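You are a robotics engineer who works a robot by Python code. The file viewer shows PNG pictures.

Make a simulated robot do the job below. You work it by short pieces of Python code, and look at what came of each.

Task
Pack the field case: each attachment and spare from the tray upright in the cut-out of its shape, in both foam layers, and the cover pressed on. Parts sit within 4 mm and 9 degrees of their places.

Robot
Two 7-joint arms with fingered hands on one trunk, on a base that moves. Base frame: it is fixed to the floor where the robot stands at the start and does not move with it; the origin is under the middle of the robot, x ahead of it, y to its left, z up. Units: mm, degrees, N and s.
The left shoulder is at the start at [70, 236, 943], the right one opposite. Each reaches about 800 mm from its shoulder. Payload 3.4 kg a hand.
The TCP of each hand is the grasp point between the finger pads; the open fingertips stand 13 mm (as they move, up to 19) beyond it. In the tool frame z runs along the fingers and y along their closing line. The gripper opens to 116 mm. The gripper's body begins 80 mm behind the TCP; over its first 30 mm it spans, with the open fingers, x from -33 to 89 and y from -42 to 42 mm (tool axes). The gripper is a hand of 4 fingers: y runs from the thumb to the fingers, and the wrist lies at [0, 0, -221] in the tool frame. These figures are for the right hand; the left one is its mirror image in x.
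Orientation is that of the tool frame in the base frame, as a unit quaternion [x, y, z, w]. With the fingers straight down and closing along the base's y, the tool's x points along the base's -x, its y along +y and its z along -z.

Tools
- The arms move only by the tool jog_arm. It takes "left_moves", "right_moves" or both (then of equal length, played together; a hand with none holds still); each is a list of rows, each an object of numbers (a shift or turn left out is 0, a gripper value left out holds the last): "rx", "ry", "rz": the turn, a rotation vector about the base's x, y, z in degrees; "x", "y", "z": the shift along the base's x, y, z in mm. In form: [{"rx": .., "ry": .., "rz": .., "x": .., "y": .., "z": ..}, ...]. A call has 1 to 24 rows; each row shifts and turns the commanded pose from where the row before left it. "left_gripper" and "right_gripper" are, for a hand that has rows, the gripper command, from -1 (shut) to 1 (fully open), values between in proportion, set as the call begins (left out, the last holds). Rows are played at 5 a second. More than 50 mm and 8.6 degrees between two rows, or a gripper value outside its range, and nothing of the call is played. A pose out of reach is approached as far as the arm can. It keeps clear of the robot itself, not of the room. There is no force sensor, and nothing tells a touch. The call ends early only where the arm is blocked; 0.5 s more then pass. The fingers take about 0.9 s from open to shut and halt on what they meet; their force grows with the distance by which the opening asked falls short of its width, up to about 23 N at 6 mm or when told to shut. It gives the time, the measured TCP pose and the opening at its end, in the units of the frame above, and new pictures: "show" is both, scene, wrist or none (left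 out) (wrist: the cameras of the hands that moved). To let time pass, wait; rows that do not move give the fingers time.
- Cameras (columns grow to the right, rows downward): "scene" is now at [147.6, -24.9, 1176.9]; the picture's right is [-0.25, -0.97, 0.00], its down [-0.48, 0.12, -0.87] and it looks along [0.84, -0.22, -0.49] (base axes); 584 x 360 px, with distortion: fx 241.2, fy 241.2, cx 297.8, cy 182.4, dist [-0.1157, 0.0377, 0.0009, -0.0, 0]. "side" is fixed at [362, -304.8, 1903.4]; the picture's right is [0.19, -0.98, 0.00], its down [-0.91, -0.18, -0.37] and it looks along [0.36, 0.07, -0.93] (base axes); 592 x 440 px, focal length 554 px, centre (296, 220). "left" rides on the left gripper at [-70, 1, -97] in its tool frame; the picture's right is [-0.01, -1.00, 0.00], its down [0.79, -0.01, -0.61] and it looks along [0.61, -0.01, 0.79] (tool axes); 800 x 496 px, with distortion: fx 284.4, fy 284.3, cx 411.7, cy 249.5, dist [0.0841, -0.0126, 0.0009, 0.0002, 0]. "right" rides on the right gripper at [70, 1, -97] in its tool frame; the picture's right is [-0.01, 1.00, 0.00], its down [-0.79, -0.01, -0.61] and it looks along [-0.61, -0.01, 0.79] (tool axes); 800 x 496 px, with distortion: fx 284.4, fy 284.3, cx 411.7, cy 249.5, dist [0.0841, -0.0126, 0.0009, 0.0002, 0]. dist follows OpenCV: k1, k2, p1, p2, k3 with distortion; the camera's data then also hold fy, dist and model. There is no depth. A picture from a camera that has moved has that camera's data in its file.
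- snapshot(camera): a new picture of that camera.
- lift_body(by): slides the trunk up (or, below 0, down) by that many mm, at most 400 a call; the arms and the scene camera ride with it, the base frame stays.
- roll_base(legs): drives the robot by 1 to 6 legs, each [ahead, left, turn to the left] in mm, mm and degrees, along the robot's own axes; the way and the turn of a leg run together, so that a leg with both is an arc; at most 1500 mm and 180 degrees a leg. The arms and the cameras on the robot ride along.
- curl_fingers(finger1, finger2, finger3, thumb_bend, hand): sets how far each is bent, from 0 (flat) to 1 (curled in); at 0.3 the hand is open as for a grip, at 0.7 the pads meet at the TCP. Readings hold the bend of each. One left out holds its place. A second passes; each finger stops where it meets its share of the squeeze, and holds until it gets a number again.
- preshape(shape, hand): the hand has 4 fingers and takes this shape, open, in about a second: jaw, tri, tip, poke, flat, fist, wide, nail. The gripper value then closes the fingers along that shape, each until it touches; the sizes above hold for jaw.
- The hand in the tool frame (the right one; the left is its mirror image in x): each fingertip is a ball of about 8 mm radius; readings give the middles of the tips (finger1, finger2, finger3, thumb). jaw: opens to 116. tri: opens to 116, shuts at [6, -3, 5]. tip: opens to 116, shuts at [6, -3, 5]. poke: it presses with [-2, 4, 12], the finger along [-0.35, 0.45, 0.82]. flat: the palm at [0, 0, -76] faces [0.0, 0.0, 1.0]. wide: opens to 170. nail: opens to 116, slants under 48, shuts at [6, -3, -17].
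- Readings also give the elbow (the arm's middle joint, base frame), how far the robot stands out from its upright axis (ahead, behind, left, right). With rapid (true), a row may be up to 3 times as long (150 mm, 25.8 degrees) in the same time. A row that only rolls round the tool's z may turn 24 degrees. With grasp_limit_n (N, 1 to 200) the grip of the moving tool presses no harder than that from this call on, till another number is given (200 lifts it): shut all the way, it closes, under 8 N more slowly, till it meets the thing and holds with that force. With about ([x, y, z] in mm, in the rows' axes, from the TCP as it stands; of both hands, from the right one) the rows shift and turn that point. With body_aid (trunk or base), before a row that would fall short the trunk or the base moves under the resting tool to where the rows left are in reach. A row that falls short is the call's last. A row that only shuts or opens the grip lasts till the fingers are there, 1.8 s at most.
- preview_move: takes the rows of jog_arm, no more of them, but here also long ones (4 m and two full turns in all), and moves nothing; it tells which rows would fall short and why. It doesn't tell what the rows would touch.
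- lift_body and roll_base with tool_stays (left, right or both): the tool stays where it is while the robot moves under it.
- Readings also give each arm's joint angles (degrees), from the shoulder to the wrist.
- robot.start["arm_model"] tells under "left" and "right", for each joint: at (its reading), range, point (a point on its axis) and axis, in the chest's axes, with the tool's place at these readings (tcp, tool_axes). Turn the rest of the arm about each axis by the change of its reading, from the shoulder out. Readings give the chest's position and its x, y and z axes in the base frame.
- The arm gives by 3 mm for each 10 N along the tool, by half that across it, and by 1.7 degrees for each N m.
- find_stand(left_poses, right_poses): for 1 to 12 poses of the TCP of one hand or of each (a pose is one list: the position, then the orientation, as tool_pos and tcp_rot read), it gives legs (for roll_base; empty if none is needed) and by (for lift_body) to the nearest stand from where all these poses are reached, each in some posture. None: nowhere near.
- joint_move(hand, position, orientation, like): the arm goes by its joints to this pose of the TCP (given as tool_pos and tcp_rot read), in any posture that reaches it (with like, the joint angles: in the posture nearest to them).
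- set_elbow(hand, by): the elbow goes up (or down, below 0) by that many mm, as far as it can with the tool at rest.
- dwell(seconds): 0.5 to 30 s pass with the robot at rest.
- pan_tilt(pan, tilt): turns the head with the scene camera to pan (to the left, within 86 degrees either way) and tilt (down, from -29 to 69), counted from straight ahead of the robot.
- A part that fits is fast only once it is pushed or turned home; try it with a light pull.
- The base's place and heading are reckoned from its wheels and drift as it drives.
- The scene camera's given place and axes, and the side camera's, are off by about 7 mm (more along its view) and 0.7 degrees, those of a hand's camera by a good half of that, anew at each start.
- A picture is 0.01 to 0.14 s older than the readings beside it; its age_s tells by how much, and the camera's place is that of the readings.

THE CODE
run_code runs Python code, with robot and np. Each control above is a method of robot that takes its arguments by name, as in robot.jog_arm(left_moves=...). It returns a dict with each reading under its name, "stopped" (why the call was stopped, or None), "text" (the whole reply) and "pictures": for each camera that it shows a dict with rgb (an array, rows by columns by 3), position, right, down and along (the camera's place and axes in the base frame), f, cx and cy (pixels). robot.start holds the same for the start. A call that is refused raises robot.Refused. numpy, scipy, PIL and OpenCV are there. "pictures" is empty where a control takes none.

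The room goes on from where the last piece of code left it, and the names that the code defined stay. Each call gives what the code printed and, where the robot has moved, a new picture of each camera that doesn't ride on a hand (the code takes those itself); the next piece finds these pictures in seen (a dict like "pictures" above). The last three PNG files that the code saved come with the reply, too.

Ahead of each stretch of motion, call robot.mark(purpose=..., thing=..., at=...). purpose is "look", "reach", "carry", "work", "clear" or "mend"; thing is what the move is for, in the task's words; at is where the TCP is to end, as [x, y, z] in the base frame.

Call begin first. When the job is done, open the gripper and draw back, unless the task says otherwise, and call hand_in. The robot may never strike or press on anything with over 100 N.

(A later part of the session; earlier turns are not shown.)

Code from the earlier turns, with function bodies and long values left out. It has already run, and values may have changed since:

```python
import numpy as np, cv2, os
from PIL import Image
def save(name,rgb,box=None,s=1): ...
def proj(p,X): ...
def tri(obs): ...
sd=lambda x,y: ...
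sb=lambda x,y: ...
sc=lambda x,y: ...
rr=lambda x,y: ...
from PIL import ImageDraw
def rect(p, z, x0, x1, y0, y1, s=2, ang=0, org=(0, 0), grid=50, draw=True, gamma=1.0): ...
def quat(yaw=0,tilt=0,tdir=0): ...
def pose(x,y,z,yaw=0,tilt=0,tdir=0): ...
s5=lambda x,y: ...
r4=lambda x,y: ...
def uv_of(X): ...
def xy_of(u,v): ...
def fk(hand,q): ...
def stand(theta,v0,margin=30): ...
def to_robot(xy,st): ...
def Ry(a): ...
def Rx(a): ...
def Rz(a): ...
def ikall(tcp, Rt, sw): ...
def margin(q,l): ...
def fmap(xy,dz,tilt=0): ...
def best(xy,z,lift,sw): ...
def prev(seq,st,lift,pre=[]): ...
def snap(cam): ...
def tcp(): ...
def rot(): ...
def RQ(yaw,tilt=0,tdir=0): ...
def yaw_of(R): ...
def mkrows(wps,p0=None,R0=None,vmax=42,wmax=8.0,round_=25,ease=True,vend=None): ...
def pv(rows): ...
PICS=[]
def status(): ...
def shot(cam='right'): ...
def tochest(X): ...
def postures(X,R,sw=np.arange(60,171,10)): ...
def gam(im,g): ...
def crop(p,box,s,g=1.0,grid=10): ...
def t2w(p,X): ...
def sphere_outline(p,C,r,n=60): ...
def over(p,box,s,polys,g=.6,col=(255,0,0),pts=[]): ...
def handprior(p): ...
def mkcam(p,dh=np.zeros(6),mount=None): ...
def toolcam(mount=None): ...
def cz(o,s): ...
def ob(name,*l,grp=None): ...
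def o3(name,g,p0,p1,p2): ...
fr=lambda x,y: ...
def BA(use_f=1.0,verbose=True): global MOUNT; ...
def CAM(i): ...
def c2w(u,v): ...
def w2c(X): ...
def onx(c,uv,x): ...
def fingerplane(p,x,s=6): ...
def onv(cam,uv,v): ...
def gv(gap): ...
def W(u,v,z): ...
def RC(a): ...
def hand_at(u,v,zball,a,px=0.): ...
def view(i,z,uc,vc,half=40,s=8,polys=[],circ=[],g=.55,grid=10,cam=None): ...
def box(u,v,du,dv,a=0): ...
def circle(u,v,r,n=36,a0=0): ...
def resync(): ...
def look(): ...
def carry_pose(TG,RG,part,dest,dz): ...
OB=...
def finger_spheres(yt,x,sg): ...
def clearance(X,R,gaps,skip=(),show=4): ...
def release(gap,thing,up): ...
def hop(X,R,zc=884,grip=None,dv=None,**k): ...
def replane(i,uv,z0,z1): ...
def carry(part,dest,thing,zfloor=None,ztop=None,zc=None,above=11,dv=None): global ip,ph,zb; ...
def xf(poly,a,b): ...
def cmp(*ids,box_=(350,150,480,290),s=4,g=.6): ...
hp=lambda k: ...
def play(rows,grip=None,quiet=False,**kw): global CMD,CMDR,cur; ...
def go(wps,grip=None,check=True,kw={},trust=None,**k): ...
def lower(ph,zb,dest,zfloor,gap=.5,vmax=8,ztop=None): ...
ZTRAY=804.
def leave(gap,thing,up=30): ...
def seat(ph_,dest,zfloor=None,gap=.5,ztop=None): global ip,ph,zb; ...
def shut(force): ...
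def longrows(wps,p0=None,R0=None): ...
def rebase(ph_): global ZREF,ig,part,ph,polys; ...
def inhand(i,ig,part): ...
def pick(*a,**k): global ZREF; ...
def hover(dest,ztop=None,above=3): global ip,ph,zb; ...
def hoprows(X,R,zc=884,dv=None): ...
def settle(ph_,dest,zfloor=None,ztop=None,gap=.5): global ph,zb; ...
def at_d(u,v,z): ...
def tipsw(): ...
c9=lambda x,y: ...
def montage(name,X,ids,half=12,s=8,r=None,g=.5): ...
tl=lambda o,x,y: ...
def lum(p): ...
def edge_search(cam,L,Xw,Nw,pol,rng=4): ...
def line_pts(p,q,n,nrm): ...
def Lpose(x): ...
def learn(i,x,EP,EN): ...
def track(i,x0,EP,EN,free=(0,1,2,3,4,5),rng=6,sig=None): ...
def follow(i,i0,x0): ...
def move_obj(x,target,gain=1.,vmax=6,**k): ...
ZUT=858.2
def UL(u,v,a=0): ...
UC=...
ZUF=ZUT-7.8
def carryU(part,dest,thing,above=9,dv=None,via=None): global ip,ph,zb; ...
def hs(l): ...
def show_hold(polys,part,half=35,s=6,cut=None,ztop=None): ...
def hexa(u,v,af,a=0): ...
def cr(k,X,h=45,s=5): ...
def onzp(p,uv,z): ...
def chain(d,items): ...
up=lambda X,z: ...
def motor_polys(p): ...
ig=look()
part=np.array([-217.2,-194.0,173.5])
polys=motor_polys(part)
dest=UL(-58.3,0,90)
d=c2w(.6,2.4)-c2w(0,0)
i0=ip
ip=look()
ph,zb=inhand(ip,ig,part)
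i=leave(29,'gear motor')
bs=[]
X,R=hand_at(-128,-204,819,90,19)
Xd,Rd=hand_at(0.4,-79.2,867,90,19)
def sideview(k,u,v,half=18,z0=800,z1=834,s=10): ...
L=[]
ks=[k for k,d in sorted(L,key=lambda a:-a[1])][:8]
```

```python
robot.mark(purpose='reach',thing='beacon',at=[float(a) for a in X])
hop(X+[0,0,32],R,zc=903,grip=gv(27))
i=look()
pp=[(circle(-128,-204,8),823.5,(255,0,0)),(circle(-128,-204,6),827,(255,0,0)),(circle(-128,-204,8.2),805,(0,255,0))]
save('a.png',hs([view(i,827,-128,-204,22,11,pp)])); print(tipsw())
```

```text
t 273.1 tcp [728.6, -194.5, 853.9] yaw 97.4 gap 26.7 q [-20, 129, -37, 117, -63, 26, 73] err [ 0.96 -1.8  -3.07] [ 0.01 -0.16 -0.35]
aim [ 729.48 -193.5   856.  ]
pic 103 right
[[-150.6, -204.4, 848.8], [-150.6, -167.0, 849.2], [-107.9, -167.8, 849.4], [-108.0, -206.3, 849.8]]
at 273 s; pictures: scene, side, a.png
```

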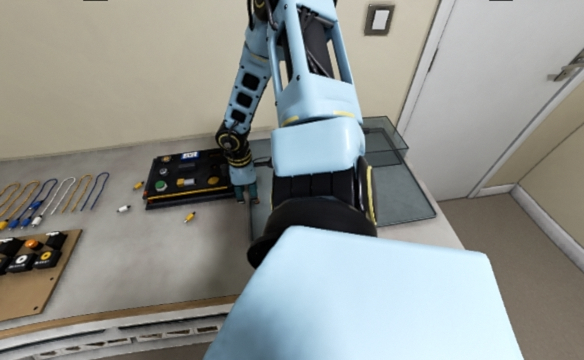

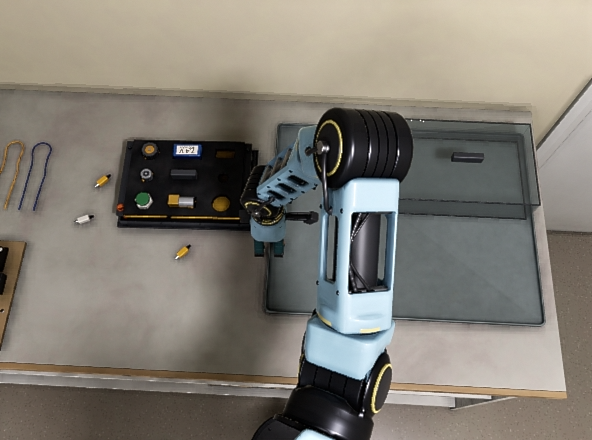

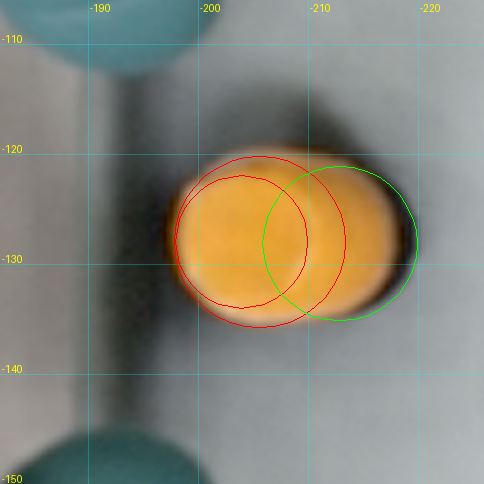

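```python
part=np.array([-127.5,-203.9,90.])
pick(part,819.8,90,19,27,force=14,tol=2.2)
print(tipsw())
def beacon_polys(p): return [(circle(p[0],p[1],6),23.),(circle(p[0],p[1],8.2),19.5),(circle(p[0],p[1],8.3),1.)]
polys=beacon_polys(part)
save('a.png',hs([view(ig,827,part[0],part[1],22,11,[(q,ZTRAY+h,(255,0,0)) for q,h in polys])]))
```

```text
t 274.2 tcp [729.6, -192.6, 824.9] yaw 97.4 gap 26.7 q [-28, 126, -32, 114, -67, 22, 76] err [ 1.2  -0.74 -1.62] [-0.06 -0.25 -0.35]
aim [ 729.96 -193.33  824.8 ]
275.6 8.2 [ 14.5   6.9  -6.2 -15.1]
276.1 8.3 [ 12.1   4.5  -5.6 -12.8]
276.4 8.3 [ 12.1   4.5  -5.6 -12.8]
pic 104 right
[[-140.1, -203.6, 820.6], [-132.2, -165.2, 820.4], [-122.1, -166.1, 821.3], [-115.2, -204.2, 821.5]]
at 276 s; pictures: scene, side, a.png
```

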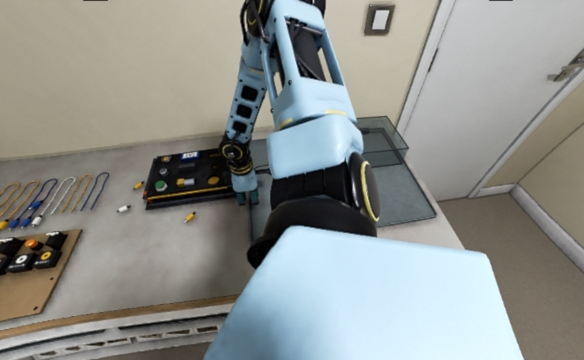

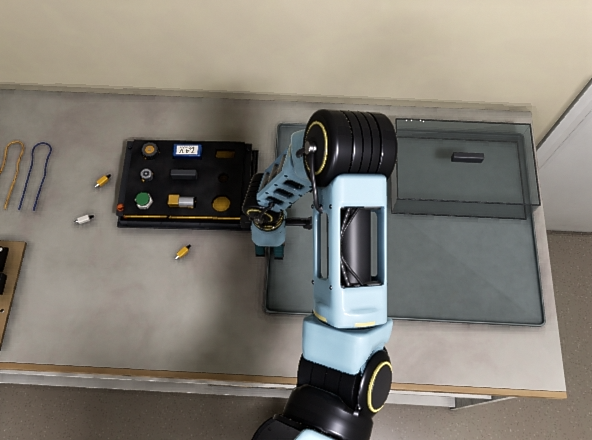

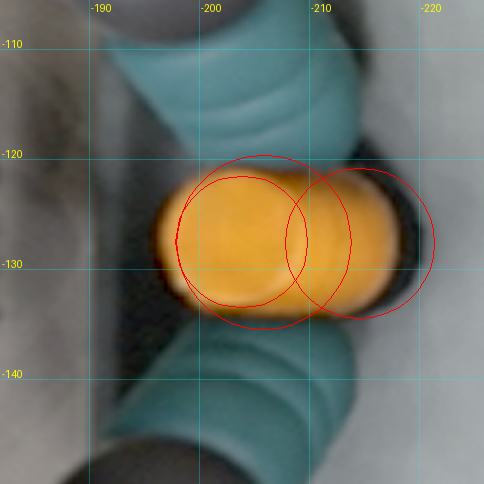

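```python
part=np.array([-127.8,-202.7,90.]); polys=beacon_polys(part)
dest=UL(0,-80,90)
carryU(part,dest,'beacon',via=(-100,-176))
show_hold(polys,part,half=24,s=8.5)
print(tipsw())
```

```text
t 278.6 tcp [841.9, -53.1, 888.2] yaw 97.4 gap 8.4 q [-54, 123, 8, 70, -47, 55, 54] err [ 3.73 -0.54 -1.13] [-0.15 -0.17 -0.04]
aim [840.02 -53.58 888.29]
pic 105 right
part now [  2.49 -78.83  90.11] 866.9331130555717
[[-9.8, -79.8, 883.5], [-2.0, -41.3, 883.4], [8.1, -42.2, 884.2], [15.1, -80.3, 884.4]]
at 279 s; pictures: scene, side, a.png
```

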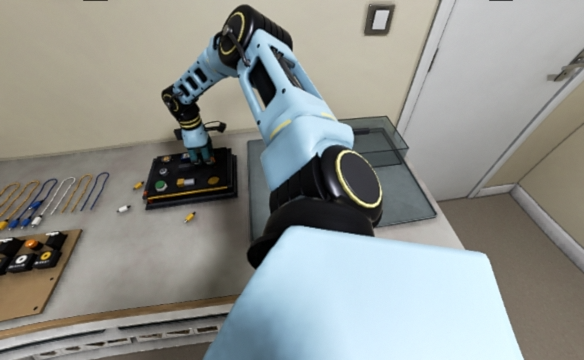

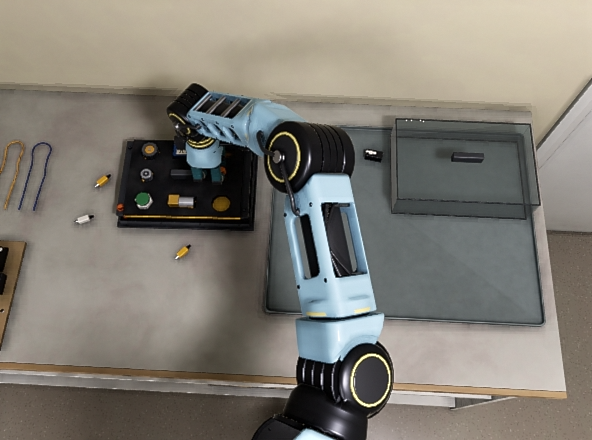

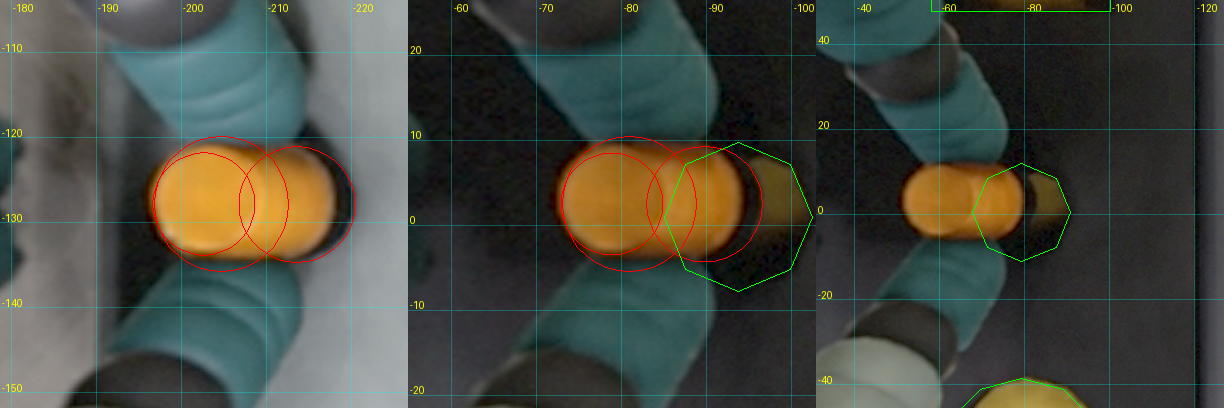

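```python
try: settle([2.6,-78.7,90.1],dest,zfloor=ZUF,ztop=ZUT,gap=.6)
except RuntimeError as e: print(e); ph,zb=inhand(ip,ig,part); print(ph,zb)
show_hold(polys,part,half=24,s=8.5)
print(tipsw())
```

```text
t 279.3 tcp [840.5, -54.3, 882.2] yaw 97.4 gap 8.4 q [-54, 123, 7, 70, -47, 54, 54] err [ 3.62 -1.23 -1.82] [ 0.01 -0.16 -0.04]
pic 106 right
part now [  0.73 -79.48  90.12] 861.4010178173864
t 280.1 tcp [837.8, -53.2, 872.7] yaw 97.4 gap 8.4 q [-57, 123, 8, 69, -47, 53, 54] err [ 0.96 -0.34 -0.81] [-0.15 -0.17 -0.02]
aim [840.   -53.78 872.1 ]
pic 107 right
seat err [-0.97  0.83  0.63]
seated [ -0.37 -78.32  90.06] 851.6383737538816
[[-12.7, -79.4, 868.2], [-4.9, -40.9, 868.1], [5.2, -41.8, 868.9], [12.2, -79.9, 869.1]]
at 280 s; pictures: scene, side, a.png
```

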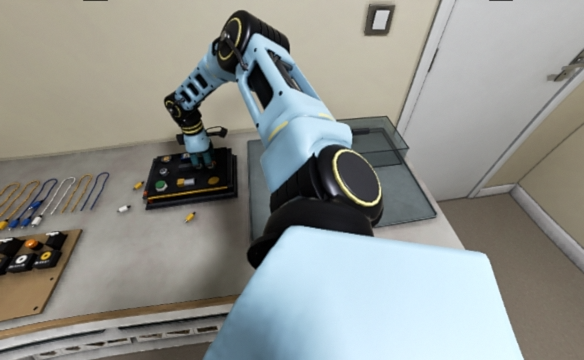

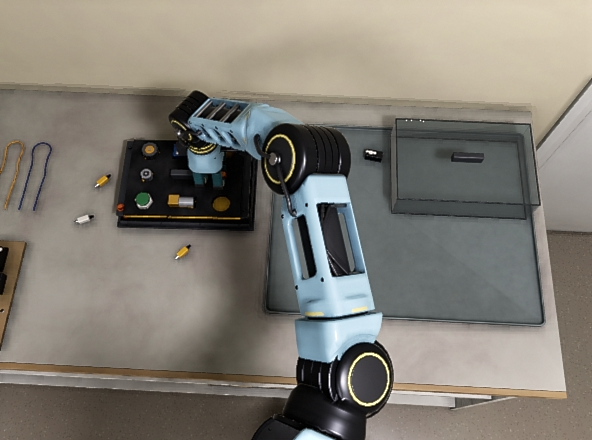

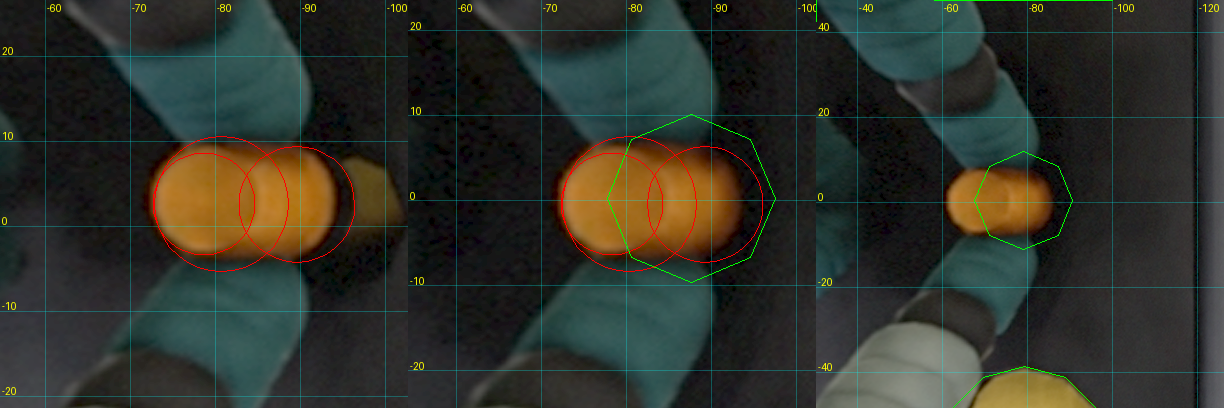

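```python
i=leave(26,'beacon')
OB.pop('beacon'); OB['bea1']=(circle(0.4,-79.2,8.5),874)
save('a.png',hs([view(i,ZUF+23,dest[0],dest[1],24,10,[(q,ZUF+h,(255,0,0)) for q,h in beacon_polys(dest)]+[(q,ZUT,(0,255,0)) for q in UC.values()])]))
X,R=hand_at(106,-312,818.5,90,19)
print(clearance(X,R,([33,42],[0,42]),skip=('swA',)))
Xd,Rd=hand_at(-57.9,-79.3,867,90,19); print(clearance(Xd,Rd,([33,42],[0,42]),skip=('foam',)))
print(pv(longrows(hoprows(X+[0,0,32],R,zc=903)+[(X,R)])))
```

```text
t 281.5 tcp [840.1, -53.6, 874.1] yaw 97.4 gap 28.4 q [-56, 123, 8, 69, -47, 53, 54] err [ 3.26 -0.74  0.59] [ 0.01 -0.16 -0.02]
t 282.3 tcp [837.7, -53.0, 904.3] yaw 97.4 gap 25.8 q [-49, 123, 5, 72, -48, 56, 55] err [ 1.42 -1.01  1.23] [ 0.01 -0.16 -0.02]
pic 108 right
[('servo', 63.9), ('rim', 86.0), ('cover', 115.0), ('foam', 142.0)]
[('mot1', 7.7), ('bea1', 8.1), ('handle', 14.5), ('batt', 57.9)]
every row is in reach
at 282 s; pictures: scene, side, a.png
```

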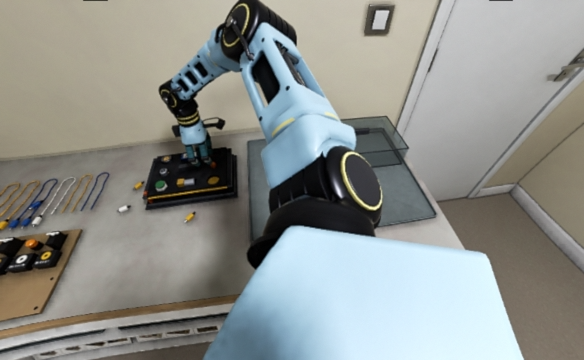

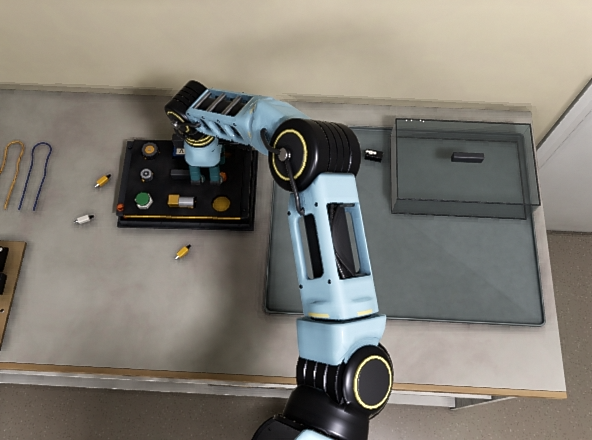

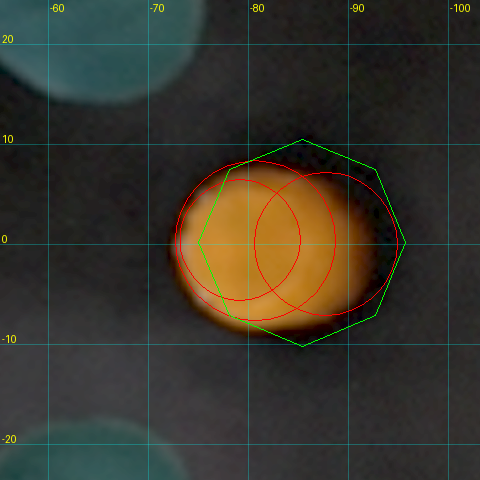

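```python
robot.mark(purpose='reach',thing='small wheel',at=[float(a) for a in X])
hop(X+[0,0,32],R,zc=903,grip=gv(42))
i=look()
def wheel_polys(p): return [(circle(p[0],p[1],16),20.),(circle(p[0],p[1],9.7),20.),(circle(p[0],p[1],16),0.)]
save('a.png',hs([view(i,824,106,-312,30,8,[(q,ZTRAY+h,(255,0,0)) for q,h in wheel_polys([106,-312])])])); print(tipsw())
save('b.png',PICS[i]['rgb'])
```

```text
t 284.6 tcp [975.4, -268.0, 856.1] yaw 97.4 gap 41.9 q [-12, 85, -9, 46, -79, 71, 24] err [ 2.   -0.15 -0.2 ] [-0.15 -0.17 -0.35]
aim [ 975.88 -269.04  855.5 ]
pic 109 right
[[76.8, -310.8, 852.0], [77.5, -273.3, 851.5], [135.2, -273.7, 852.2], [135.0, -311.9, 851.3]]
at 285 s; pictures: scene, side, a.png, b.png
```

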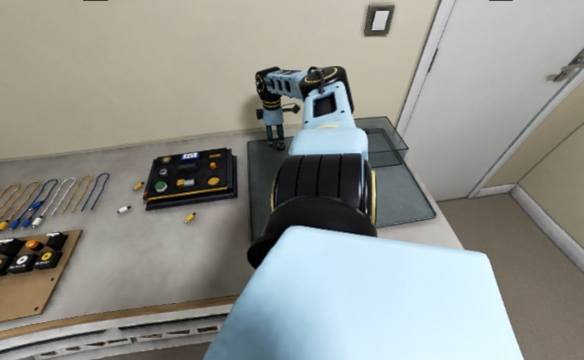

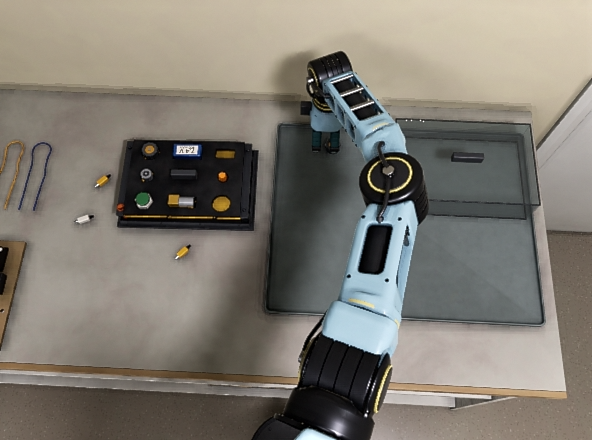

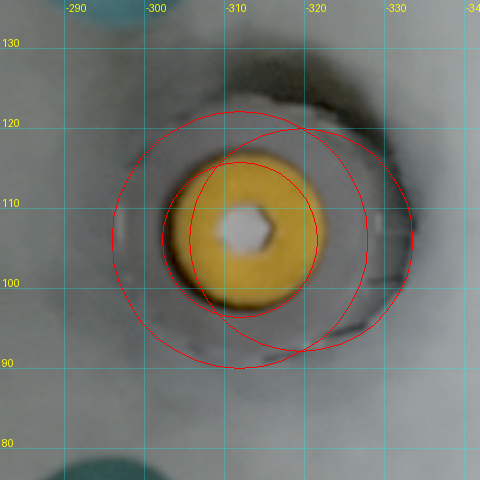

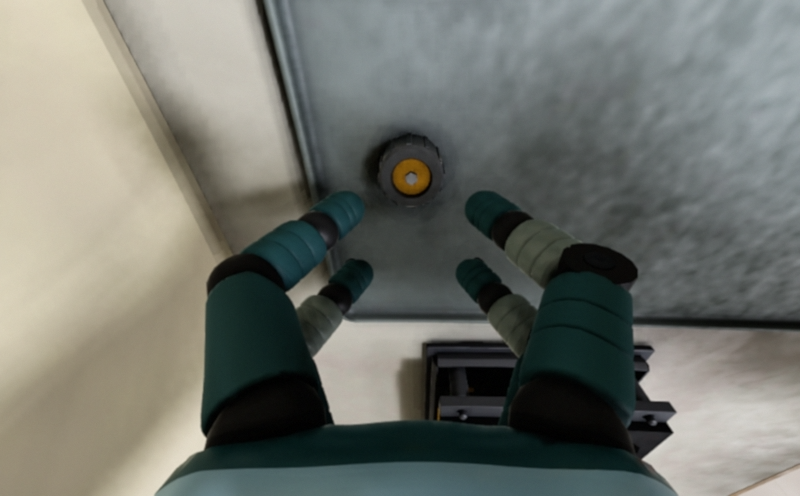

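```python
rimuv=w2c(np.array([onzp(CAM(i),uv,811) for uv in [(283,40),(305,140),(316,190)]])); print(rimuv)
part=np.array([107.3,-312.6,90.])
assert rimuv[:,0].min()>143
pick(part,818.8,90,19,41,force=16)
print(tipsw())
polys=wheel_polys(part)
save('a.png',hs([view(ig,824,part[0],part[1],30,8,[(q,ZTRAY+h,(255,0,0)) for q,h in polys])]))
```

```text
[[ 158.35 -365.79]
 [ 159.83 -327.28]
 [ 160.64 -300.46]]
t 285.6 tcp [977.1, -270.0, 824.0] yaw 97.4 gap 40.5 q [3, 76, -14, 39, -91, 73, 21] err [ 2.36 -1.57 -0.41] [ 0.01 -0.16 -0.35]
aim [ 977.25 -269.46  823.8 ]
287.7 18.2 [ 26.4   8.1  -5.6 -21.7]
288.2 17.1 [ 24.8   6.1  -3.8 -18.8]
288.5 17.1 [ 24.8   6.1  -3.8 -18.8]
pic 110 right
[[82.6, -313.6, 820.4], [101.5, -275.2, 820.1], [111.4, -275.2, 819.2], [126.2, -314.3, 820.3]]
at 289 s; pictures: scene, side, a.png
```

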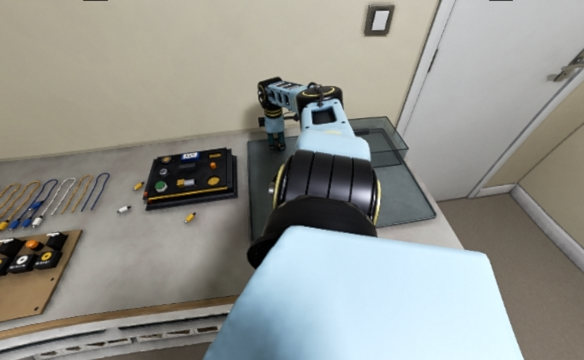

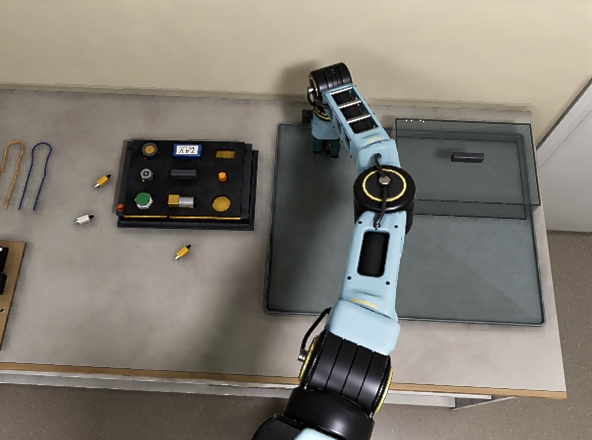

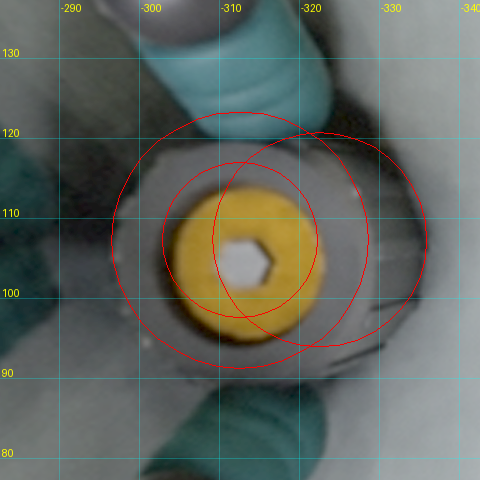

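```python
part=np.array([104.3,-312.9,90.]); polys=wheel_polys(part)
dest=UL(-58.3,-80,90)
carryU(part,dest,'small wheel')
show_hold(polys,part,half=30,s=7)
print(tipsw())
```

```text
t 291.8 tcp [784.5, -60.3, 887.8] yaw 97.3 gap 16.7 q [-42, 123, 0, 87, -55, 50, 66] err [ 1.59 -0.89 -0.48] [-0.08 -0.09 -0.22]
aim [785.43 -60.87 887.32]
pic 111 right
part now [-58.99 -78.62  89.79] 867.4559631262708
[[-80.4, -78.7, 883.8], [-61.6, -40.9, 883.6], [-51.7, -41.0, 882.7], [-37.1, -80.1, 883.7]]
at 292 s; pictures: scene, side, a.png
```

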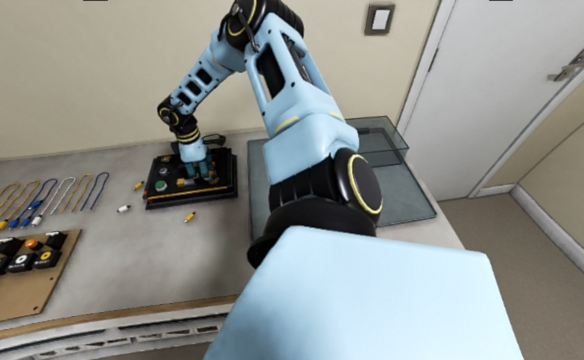

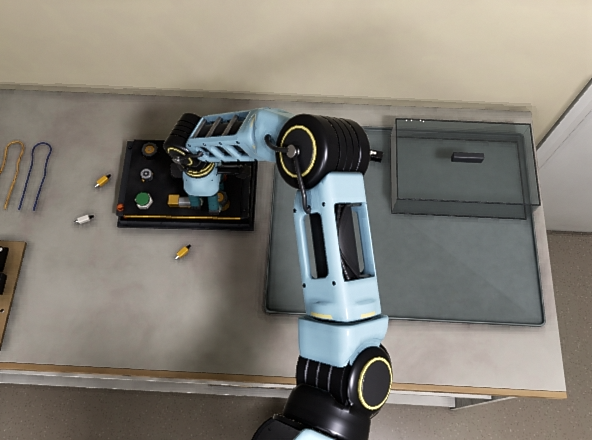

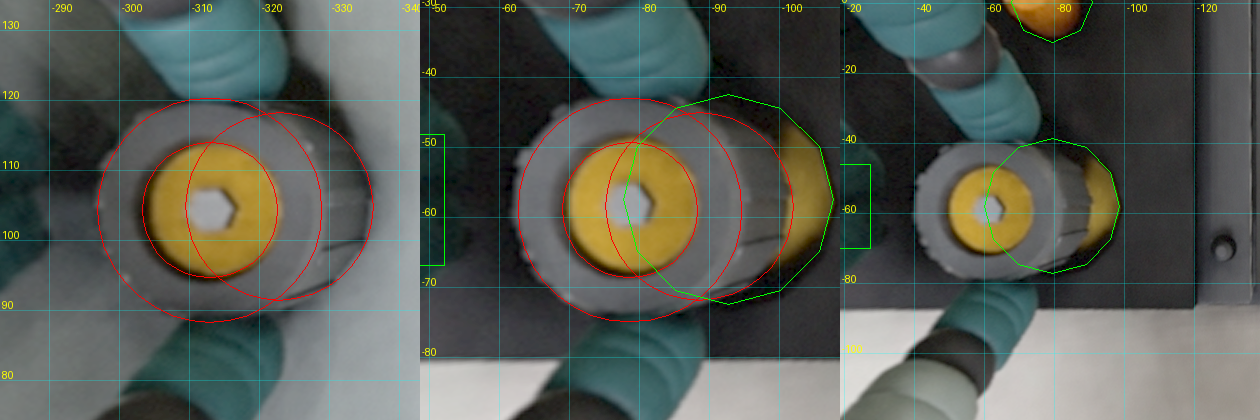

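```python
try: settle([-58.6,-78.3,89.9],dest,zfloor=ZUF,ztop=ZUT,gap=1.0)
except RuntimeError as e: print(e); ph,zb=inhand(ip,ig,part); print(ph,zb)
show_hold(polys,part,half=30,s=7)
print(tipsw())
```

```text
t 292.9 tcp [785.3, -61.7, 872.7] yaw 97.3 gap 16.7 q [-45, 123, 1, 86, -55, 48, 66] err [ 1.94 -1.65  0.45] [-0.08 -0.09 -0.42]
aim [784.97 -61.08 871.52]
pic 112 right
seat err [-0.05 -0.41  1.19]
seated [-58.17 -79.51  89.94] 852.5978027289545
[[-80.0, -79.9, 868.9], [-61.2, -42.1, 868.7], [-51.3, -42.2, 867.8], [-36.7, -81.3, 868.8]]
at 293 s; pictures: scene, side, a.png
```

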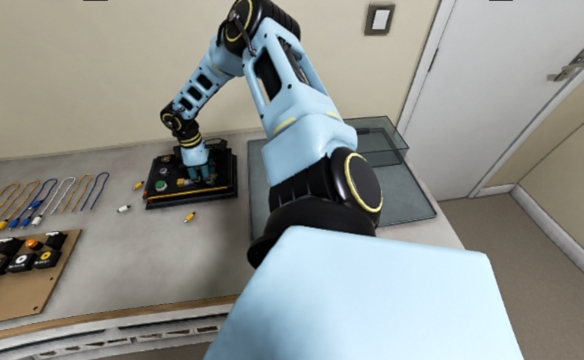

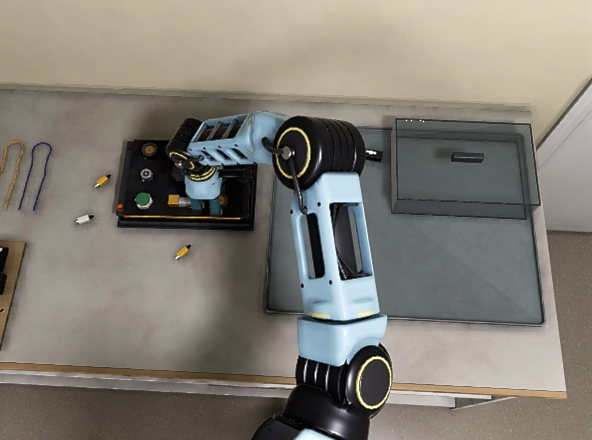

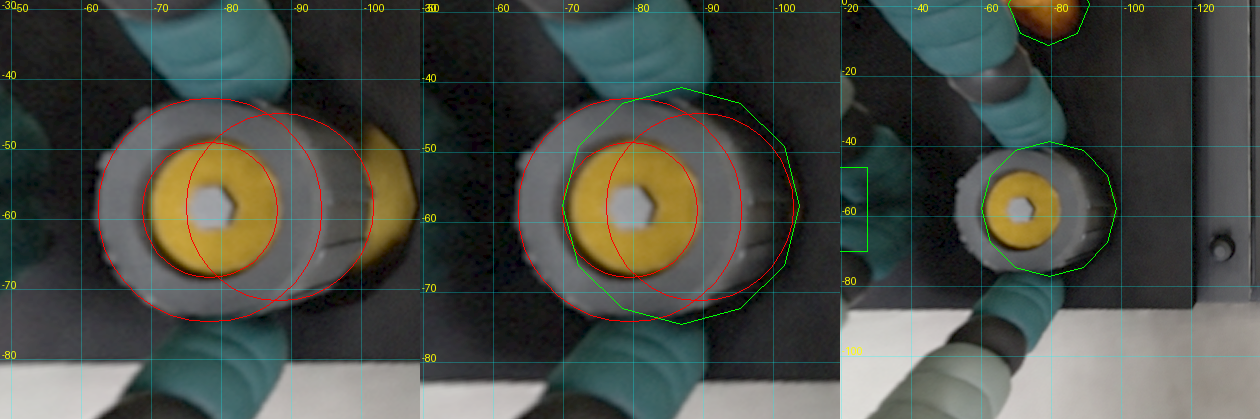

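```python
i=leave(40,'small wheel')
OB.pop('swA'); OB['sw2']=(circle(-57.9,-79.3,16.5),872)
save('a.png',hs([view(i,ZUF+20,dest[0],dest[1],30,8,[(q,ZUF+h,(255,0,0)) for q,h in wheel_polys(dest)[:2]]+[(q,ZUT,(0,255,0)) for q in UC.values()])]))
X,R=hand_at(85.7,-404,819,78,19)
print(clearance(X,R,([16,28],[0,28]),skip=('servo',)))
Xd,Rd=hand_at(58.7,-79.3,867,90,19); print(clearance(Xd,Rd,([16,26],[0,26]),skip=('foam',)))
print(pv(longrows(hoprows(X+[0,0,32],R,zc=905)+[(X,R)])))
print(OB['cover'],OB['servo'],UC['servo'])
```

```text
t 294.2 tcp [785.4, -61.8, 872.4] yaw 97.3 gap 40.9 q [-45, 123, 1, 86, -55, 48, 66] err [ 2.04 -1.75  0.15] [-0.08 -0.09 -0.42]
t 295.0 tcp [784.4, -59.8, 903.4] yaw 97.3 gap 40.6 q [-39, 124, -2, 88, -55, 51, 67] err [1.6  0.24 0.28] [-0.08 -0.09 -0.42]
pic 113 right
[('cover', 14.2), ('rim', 172.7), ('bea1', 263.1)]
[('batt', 4.8), ('bea1', 13.3), ('handle', 17.9), ('sw2', 57.8)]
every row is in reach
(array([[ 142., -439.],
       [ 142., -727.],
       [ -50., -727.],
       [ -50., -439.]]), 880) (array([[  90.5, -423.8],
       [  73.5, -420. ],
       [  81.7, -384.5],
       [  97. , -387.5]]), 829) [[  69.74  -58.1 ]
 [  69.74 -100.1 ]
 [  47.74 -100.1 ]
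 [  47.74  -58.1 ]]
at 295 s; pictures: scene, side, a.png
```

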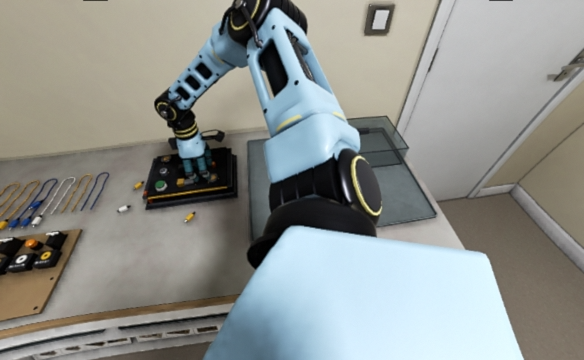

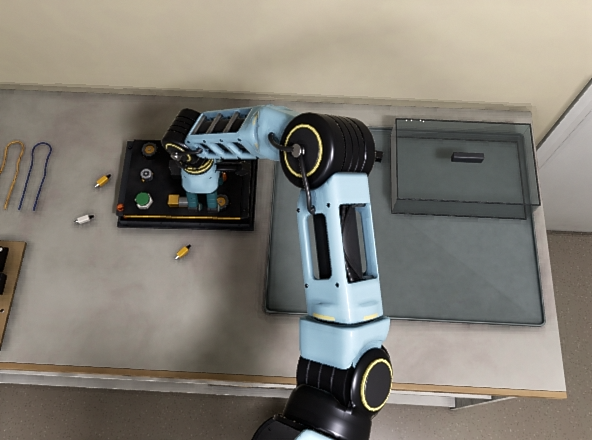

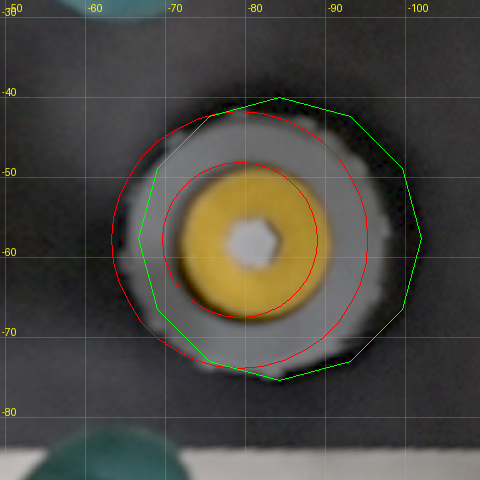

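```python
robot.mark(purpose='reach',thing='servo',at=[float(a) for a in X])
hop(X+[0,0,32],R,zc=903,grip=gv(28))
i=look()
def servo_polys(p): return [(box(p[0],p[1],36,16,p[2]),20.),(box(p[0],p[1],36,16,p[2]),0.)]
save('a.png',hs([view(i,824,85.7,-404,32,8,[(q,ZTRAY+h,(255,0,0)) for q,h in servo_polys([85.7,-404,78])]),view(78,824,85.7,-404,32,8,[(q,ZTRAY+h,(255,0,0)) for q,h in servo_polys([85.7,-404,78])])])); print(tipsw())
save('b.png',PICS[i]['rgb'])
```

```text
t 297.9 tcp [973.0, -362.6, 856.5] yaw 85.5 gap 27.7 q [7, 101, -68, 52, -36, 56, 18] err [ 2.93 -0.86 -0.28] [-0.08 -0.08 -0.19]
aim [ 972.11 -362.82  856.  ]
pic 114 right
[[65.9, -399.8, 850.6], [73.2, -362.4, 851.6], [116.9, -370.8, 851.5], [108.6, -408.8, 851.0]]
at 298 s; pictures: scene, side, a.png, b.png
```

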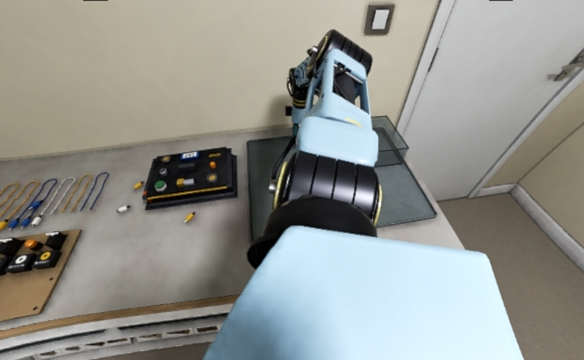

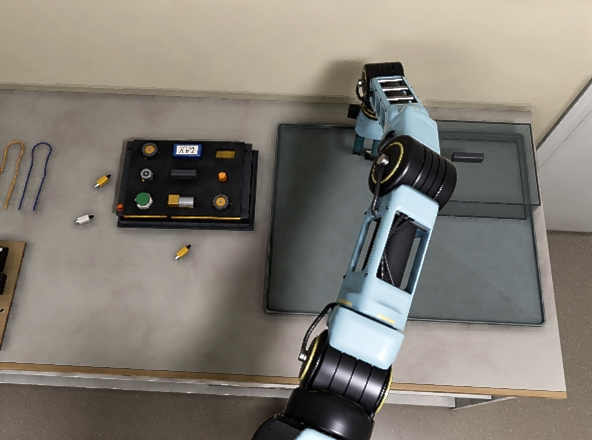

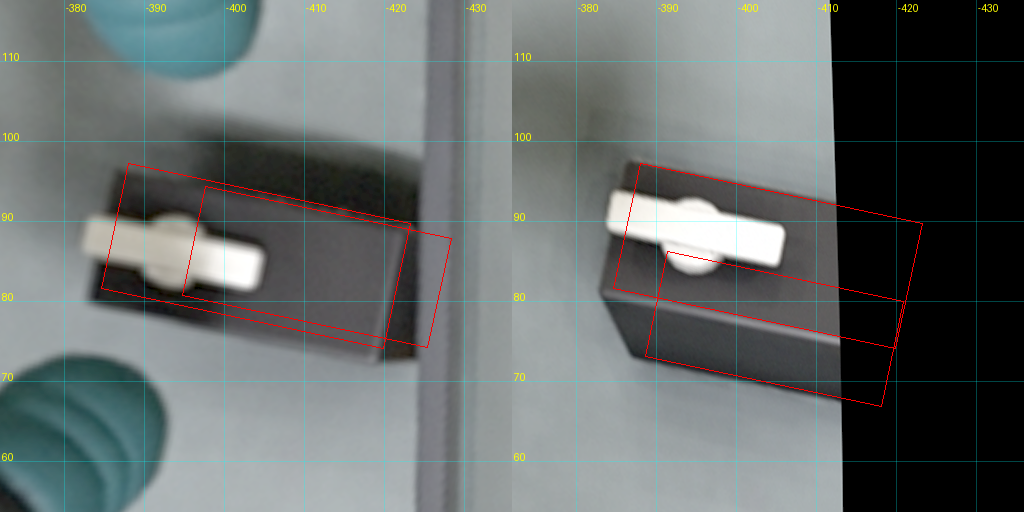

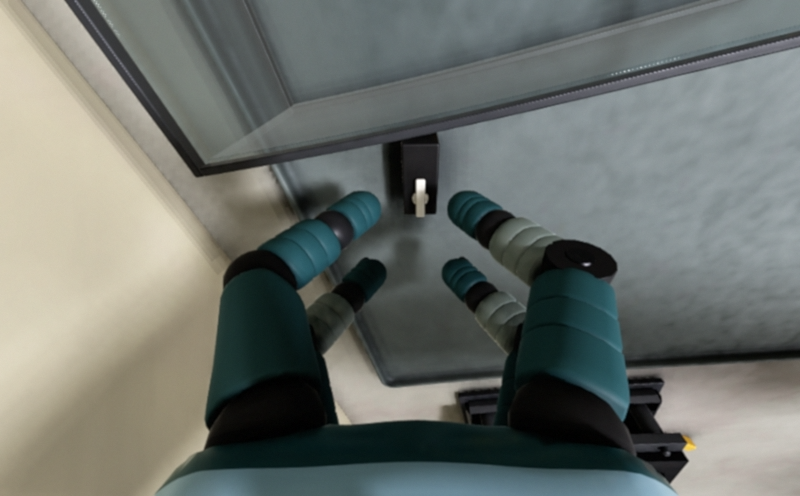

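```python
part=np.array([84.4,-402.8,78.])
def servo_polys(p): return [(box(p[0],p[1],37,16.6,p[2]),20.),(box(p[0],p[1],37,16.6,p[2]),0.)]
pick(part,819.0,78,19,28,force=18,off=(-.9,-1.2))
print(tipsw())
polys=servo_polys(part)
save('a.png',hs([view(ig,824,part[0],part[1],30,8,[(q,ZTRAY+h,(255,0,0)) for q,h in polys])]))
save('b.png',PICS[ig]['rgb'])
```

```text
t 299.0 tcp [970.2, -364.1, 825.7] yaw 85.5 gap 27.7 q [7, 97, -68, 50, -37, 54, 18] err [ 2.94 -1.95  1.05] [-0.08 -0.08 -0.19]
aim [ 969.93 -363.12  824.  ]
300.2 10.4 [ 17.9   6.3  -7.3 -14.1]
300.5 12.0 [ 13.9   5.   -4.7 -13.9]
300.8 11.5 [ 13.9   5.   -4.7 -13.9]
pic 115 right
[[70.1, -402.0, 820.3], [86.9, -366.3, 821.8], [96.2, -369.2, 821.8], [97.2, -408.4, 822.2]]
at 301 s; pictures: scene, side, a.png, b.png
```

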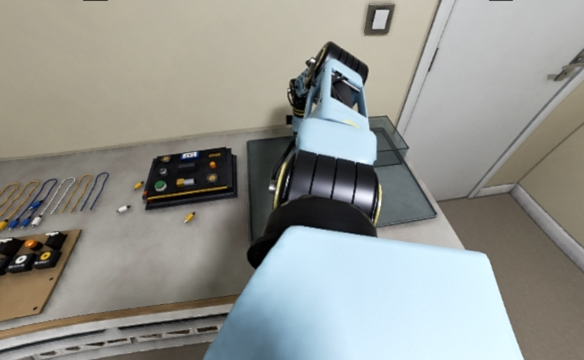

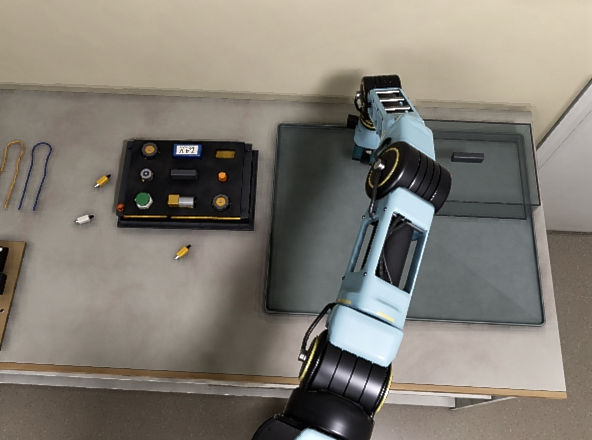

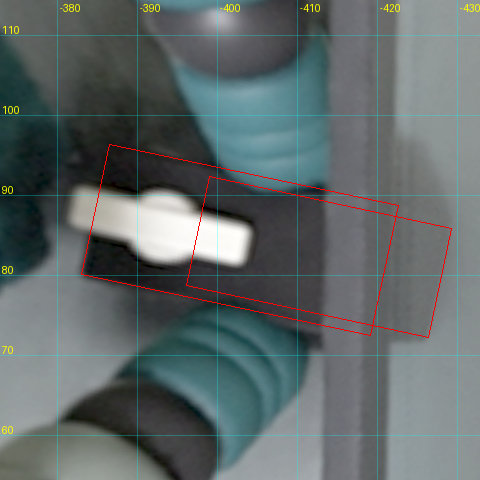

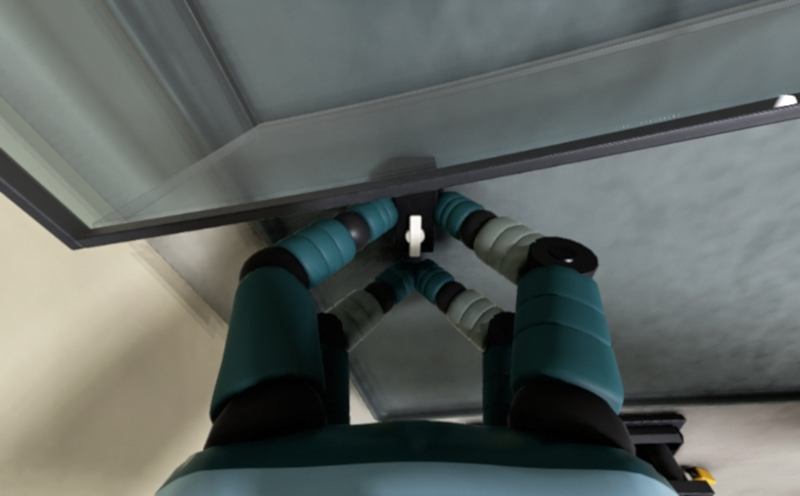

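```python
part=np.array([84.2,-402.8,78.]); polys=servo_polys(part)
dest=UL(58.3,-80,90)
carryU(part,dest,'servo')
show_hold(polys,part,half=30,s=7)
save('b.png',hs([view(ip,ZUT,58,-80,(25,35),9,[],g=.35),view(ip,zb+20,58,-80,(25,35),9,[(q,ZUT,(0,255,0)) for q in UC.values()]+[(xf(q,part,ph),zb+h,(255,0,0)) for q,h in polys],g=.35)]))
print(tipsw())
```

```text
t 303.9 tcp [898.7, -45.2, 886.8] yaw 97.5 gap 11.4 q [48, 56, -25, 44, -125, 92, 44] err [ 2.87  0.42 -1.66] [ 0.   -0.   -0.27]
aim [897.94 -46.7  887.83]
pic 116 right
part now [ 60.24 -78.33  89.75] 865.9036527818909
[[46.3, -80.4, 882.2], [55.5, -42.1, 883.7], [65.2, -43.0, 883.7], [74.1, -81.2, 884.0]]
at 304 s; pictures: scene, side, a.png, b.png
```

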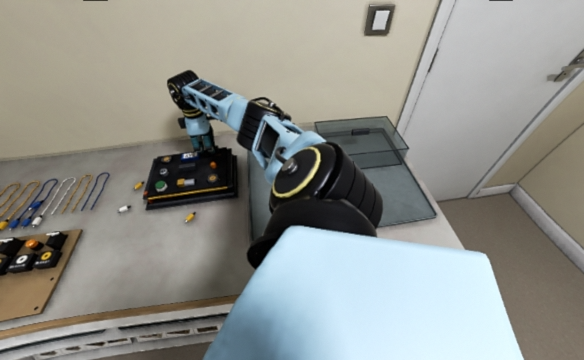

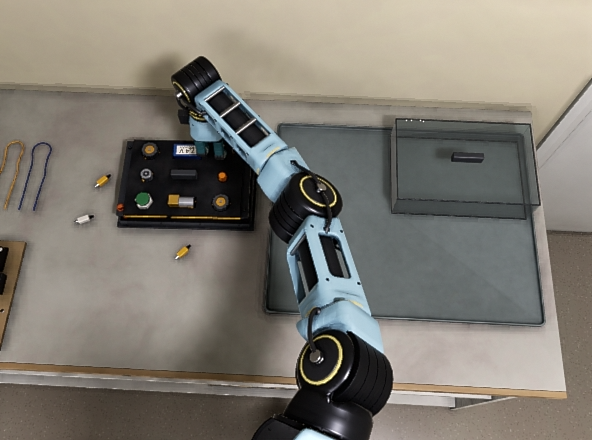

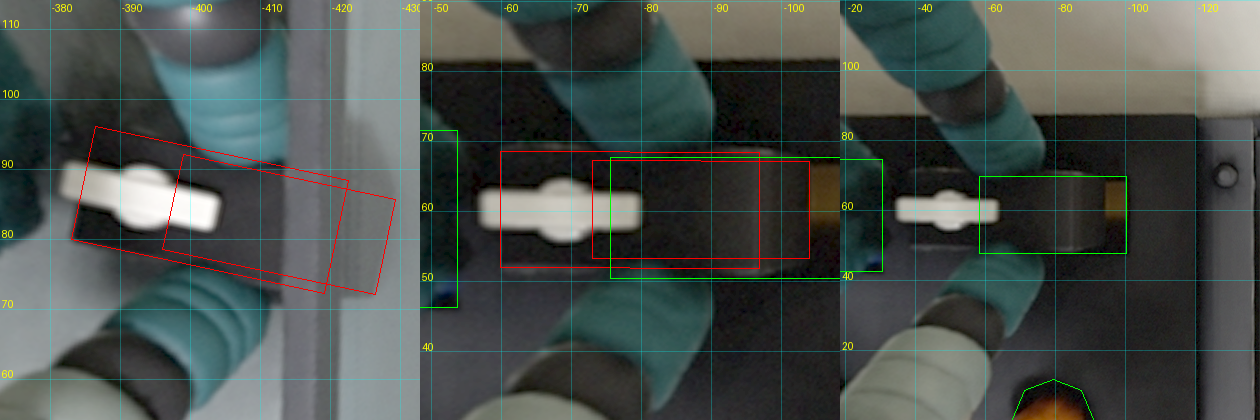

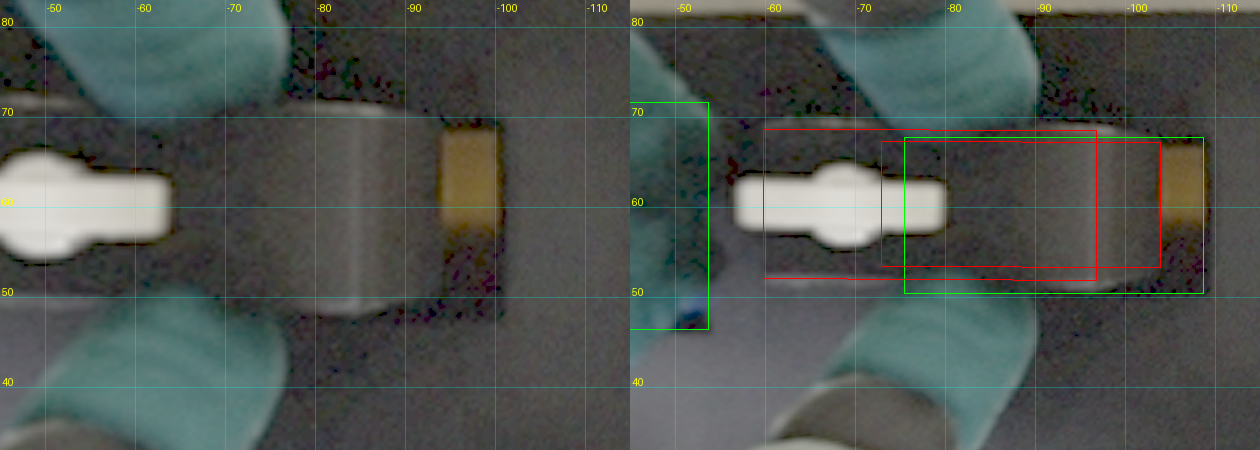

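```python
dest=np.array([58.5,-79.7,90.1])
try: settle([60.4,-78.6,89.5],dest,zfloor=ZUF,ztop=ZUT,gap=.6)
except RuntimeError as e: print(e); ph,zb=inhand(ip,ig,part); print(ph,zb)
show_hold(polys,part,half=30,s=7)
save('b.png',hs([view(ip,ZUT,58,-80,(25,35),9,[],g=.35),view(ip,zb+20,58,-80,(25,35),9,[(q,ZUT,(0,255,0)) for q in UC.values()]+[(xf(q,part,ph),zb+h,(255,0,0)) for q,h in polys],g=.35)]))
print(tipsw())
```

```text
t 304.6 tcp [898.5, -46.0, 882.4] yaw 98.0 gap 11.4 q [48, 56, -25, 44, -125, 92, 43] err [ 3.94  0.55 -1.61] [-0.09  0.07 -0.29]
pic 117 right
part now [ 58.98 -78.37  90.09] 861.6832231377573
t 306.1 tcp [898.0, -47.5, 872.6] yaw 97.9 gap 11.4 q [47, 56, -25, 44, -125, 90, 43] err [ 3.46 -0.17 -0.52] [-0.07 -0.09 -0.47]
aim [897.67 -46.78 871.62]
pic 118 right
seat err [-0.03 -0.64  1.16]
seated [ 58.47 -80.04  89.97] 852.1476393185412
[[44.4, -82.0, 868.5], [53.2, -43.6, 870.0], [62.9, -44.4, 870.0], [72.2, -82.5, 870.3]]
at 306 s; pictures: scene, side, a.png, b.png
```

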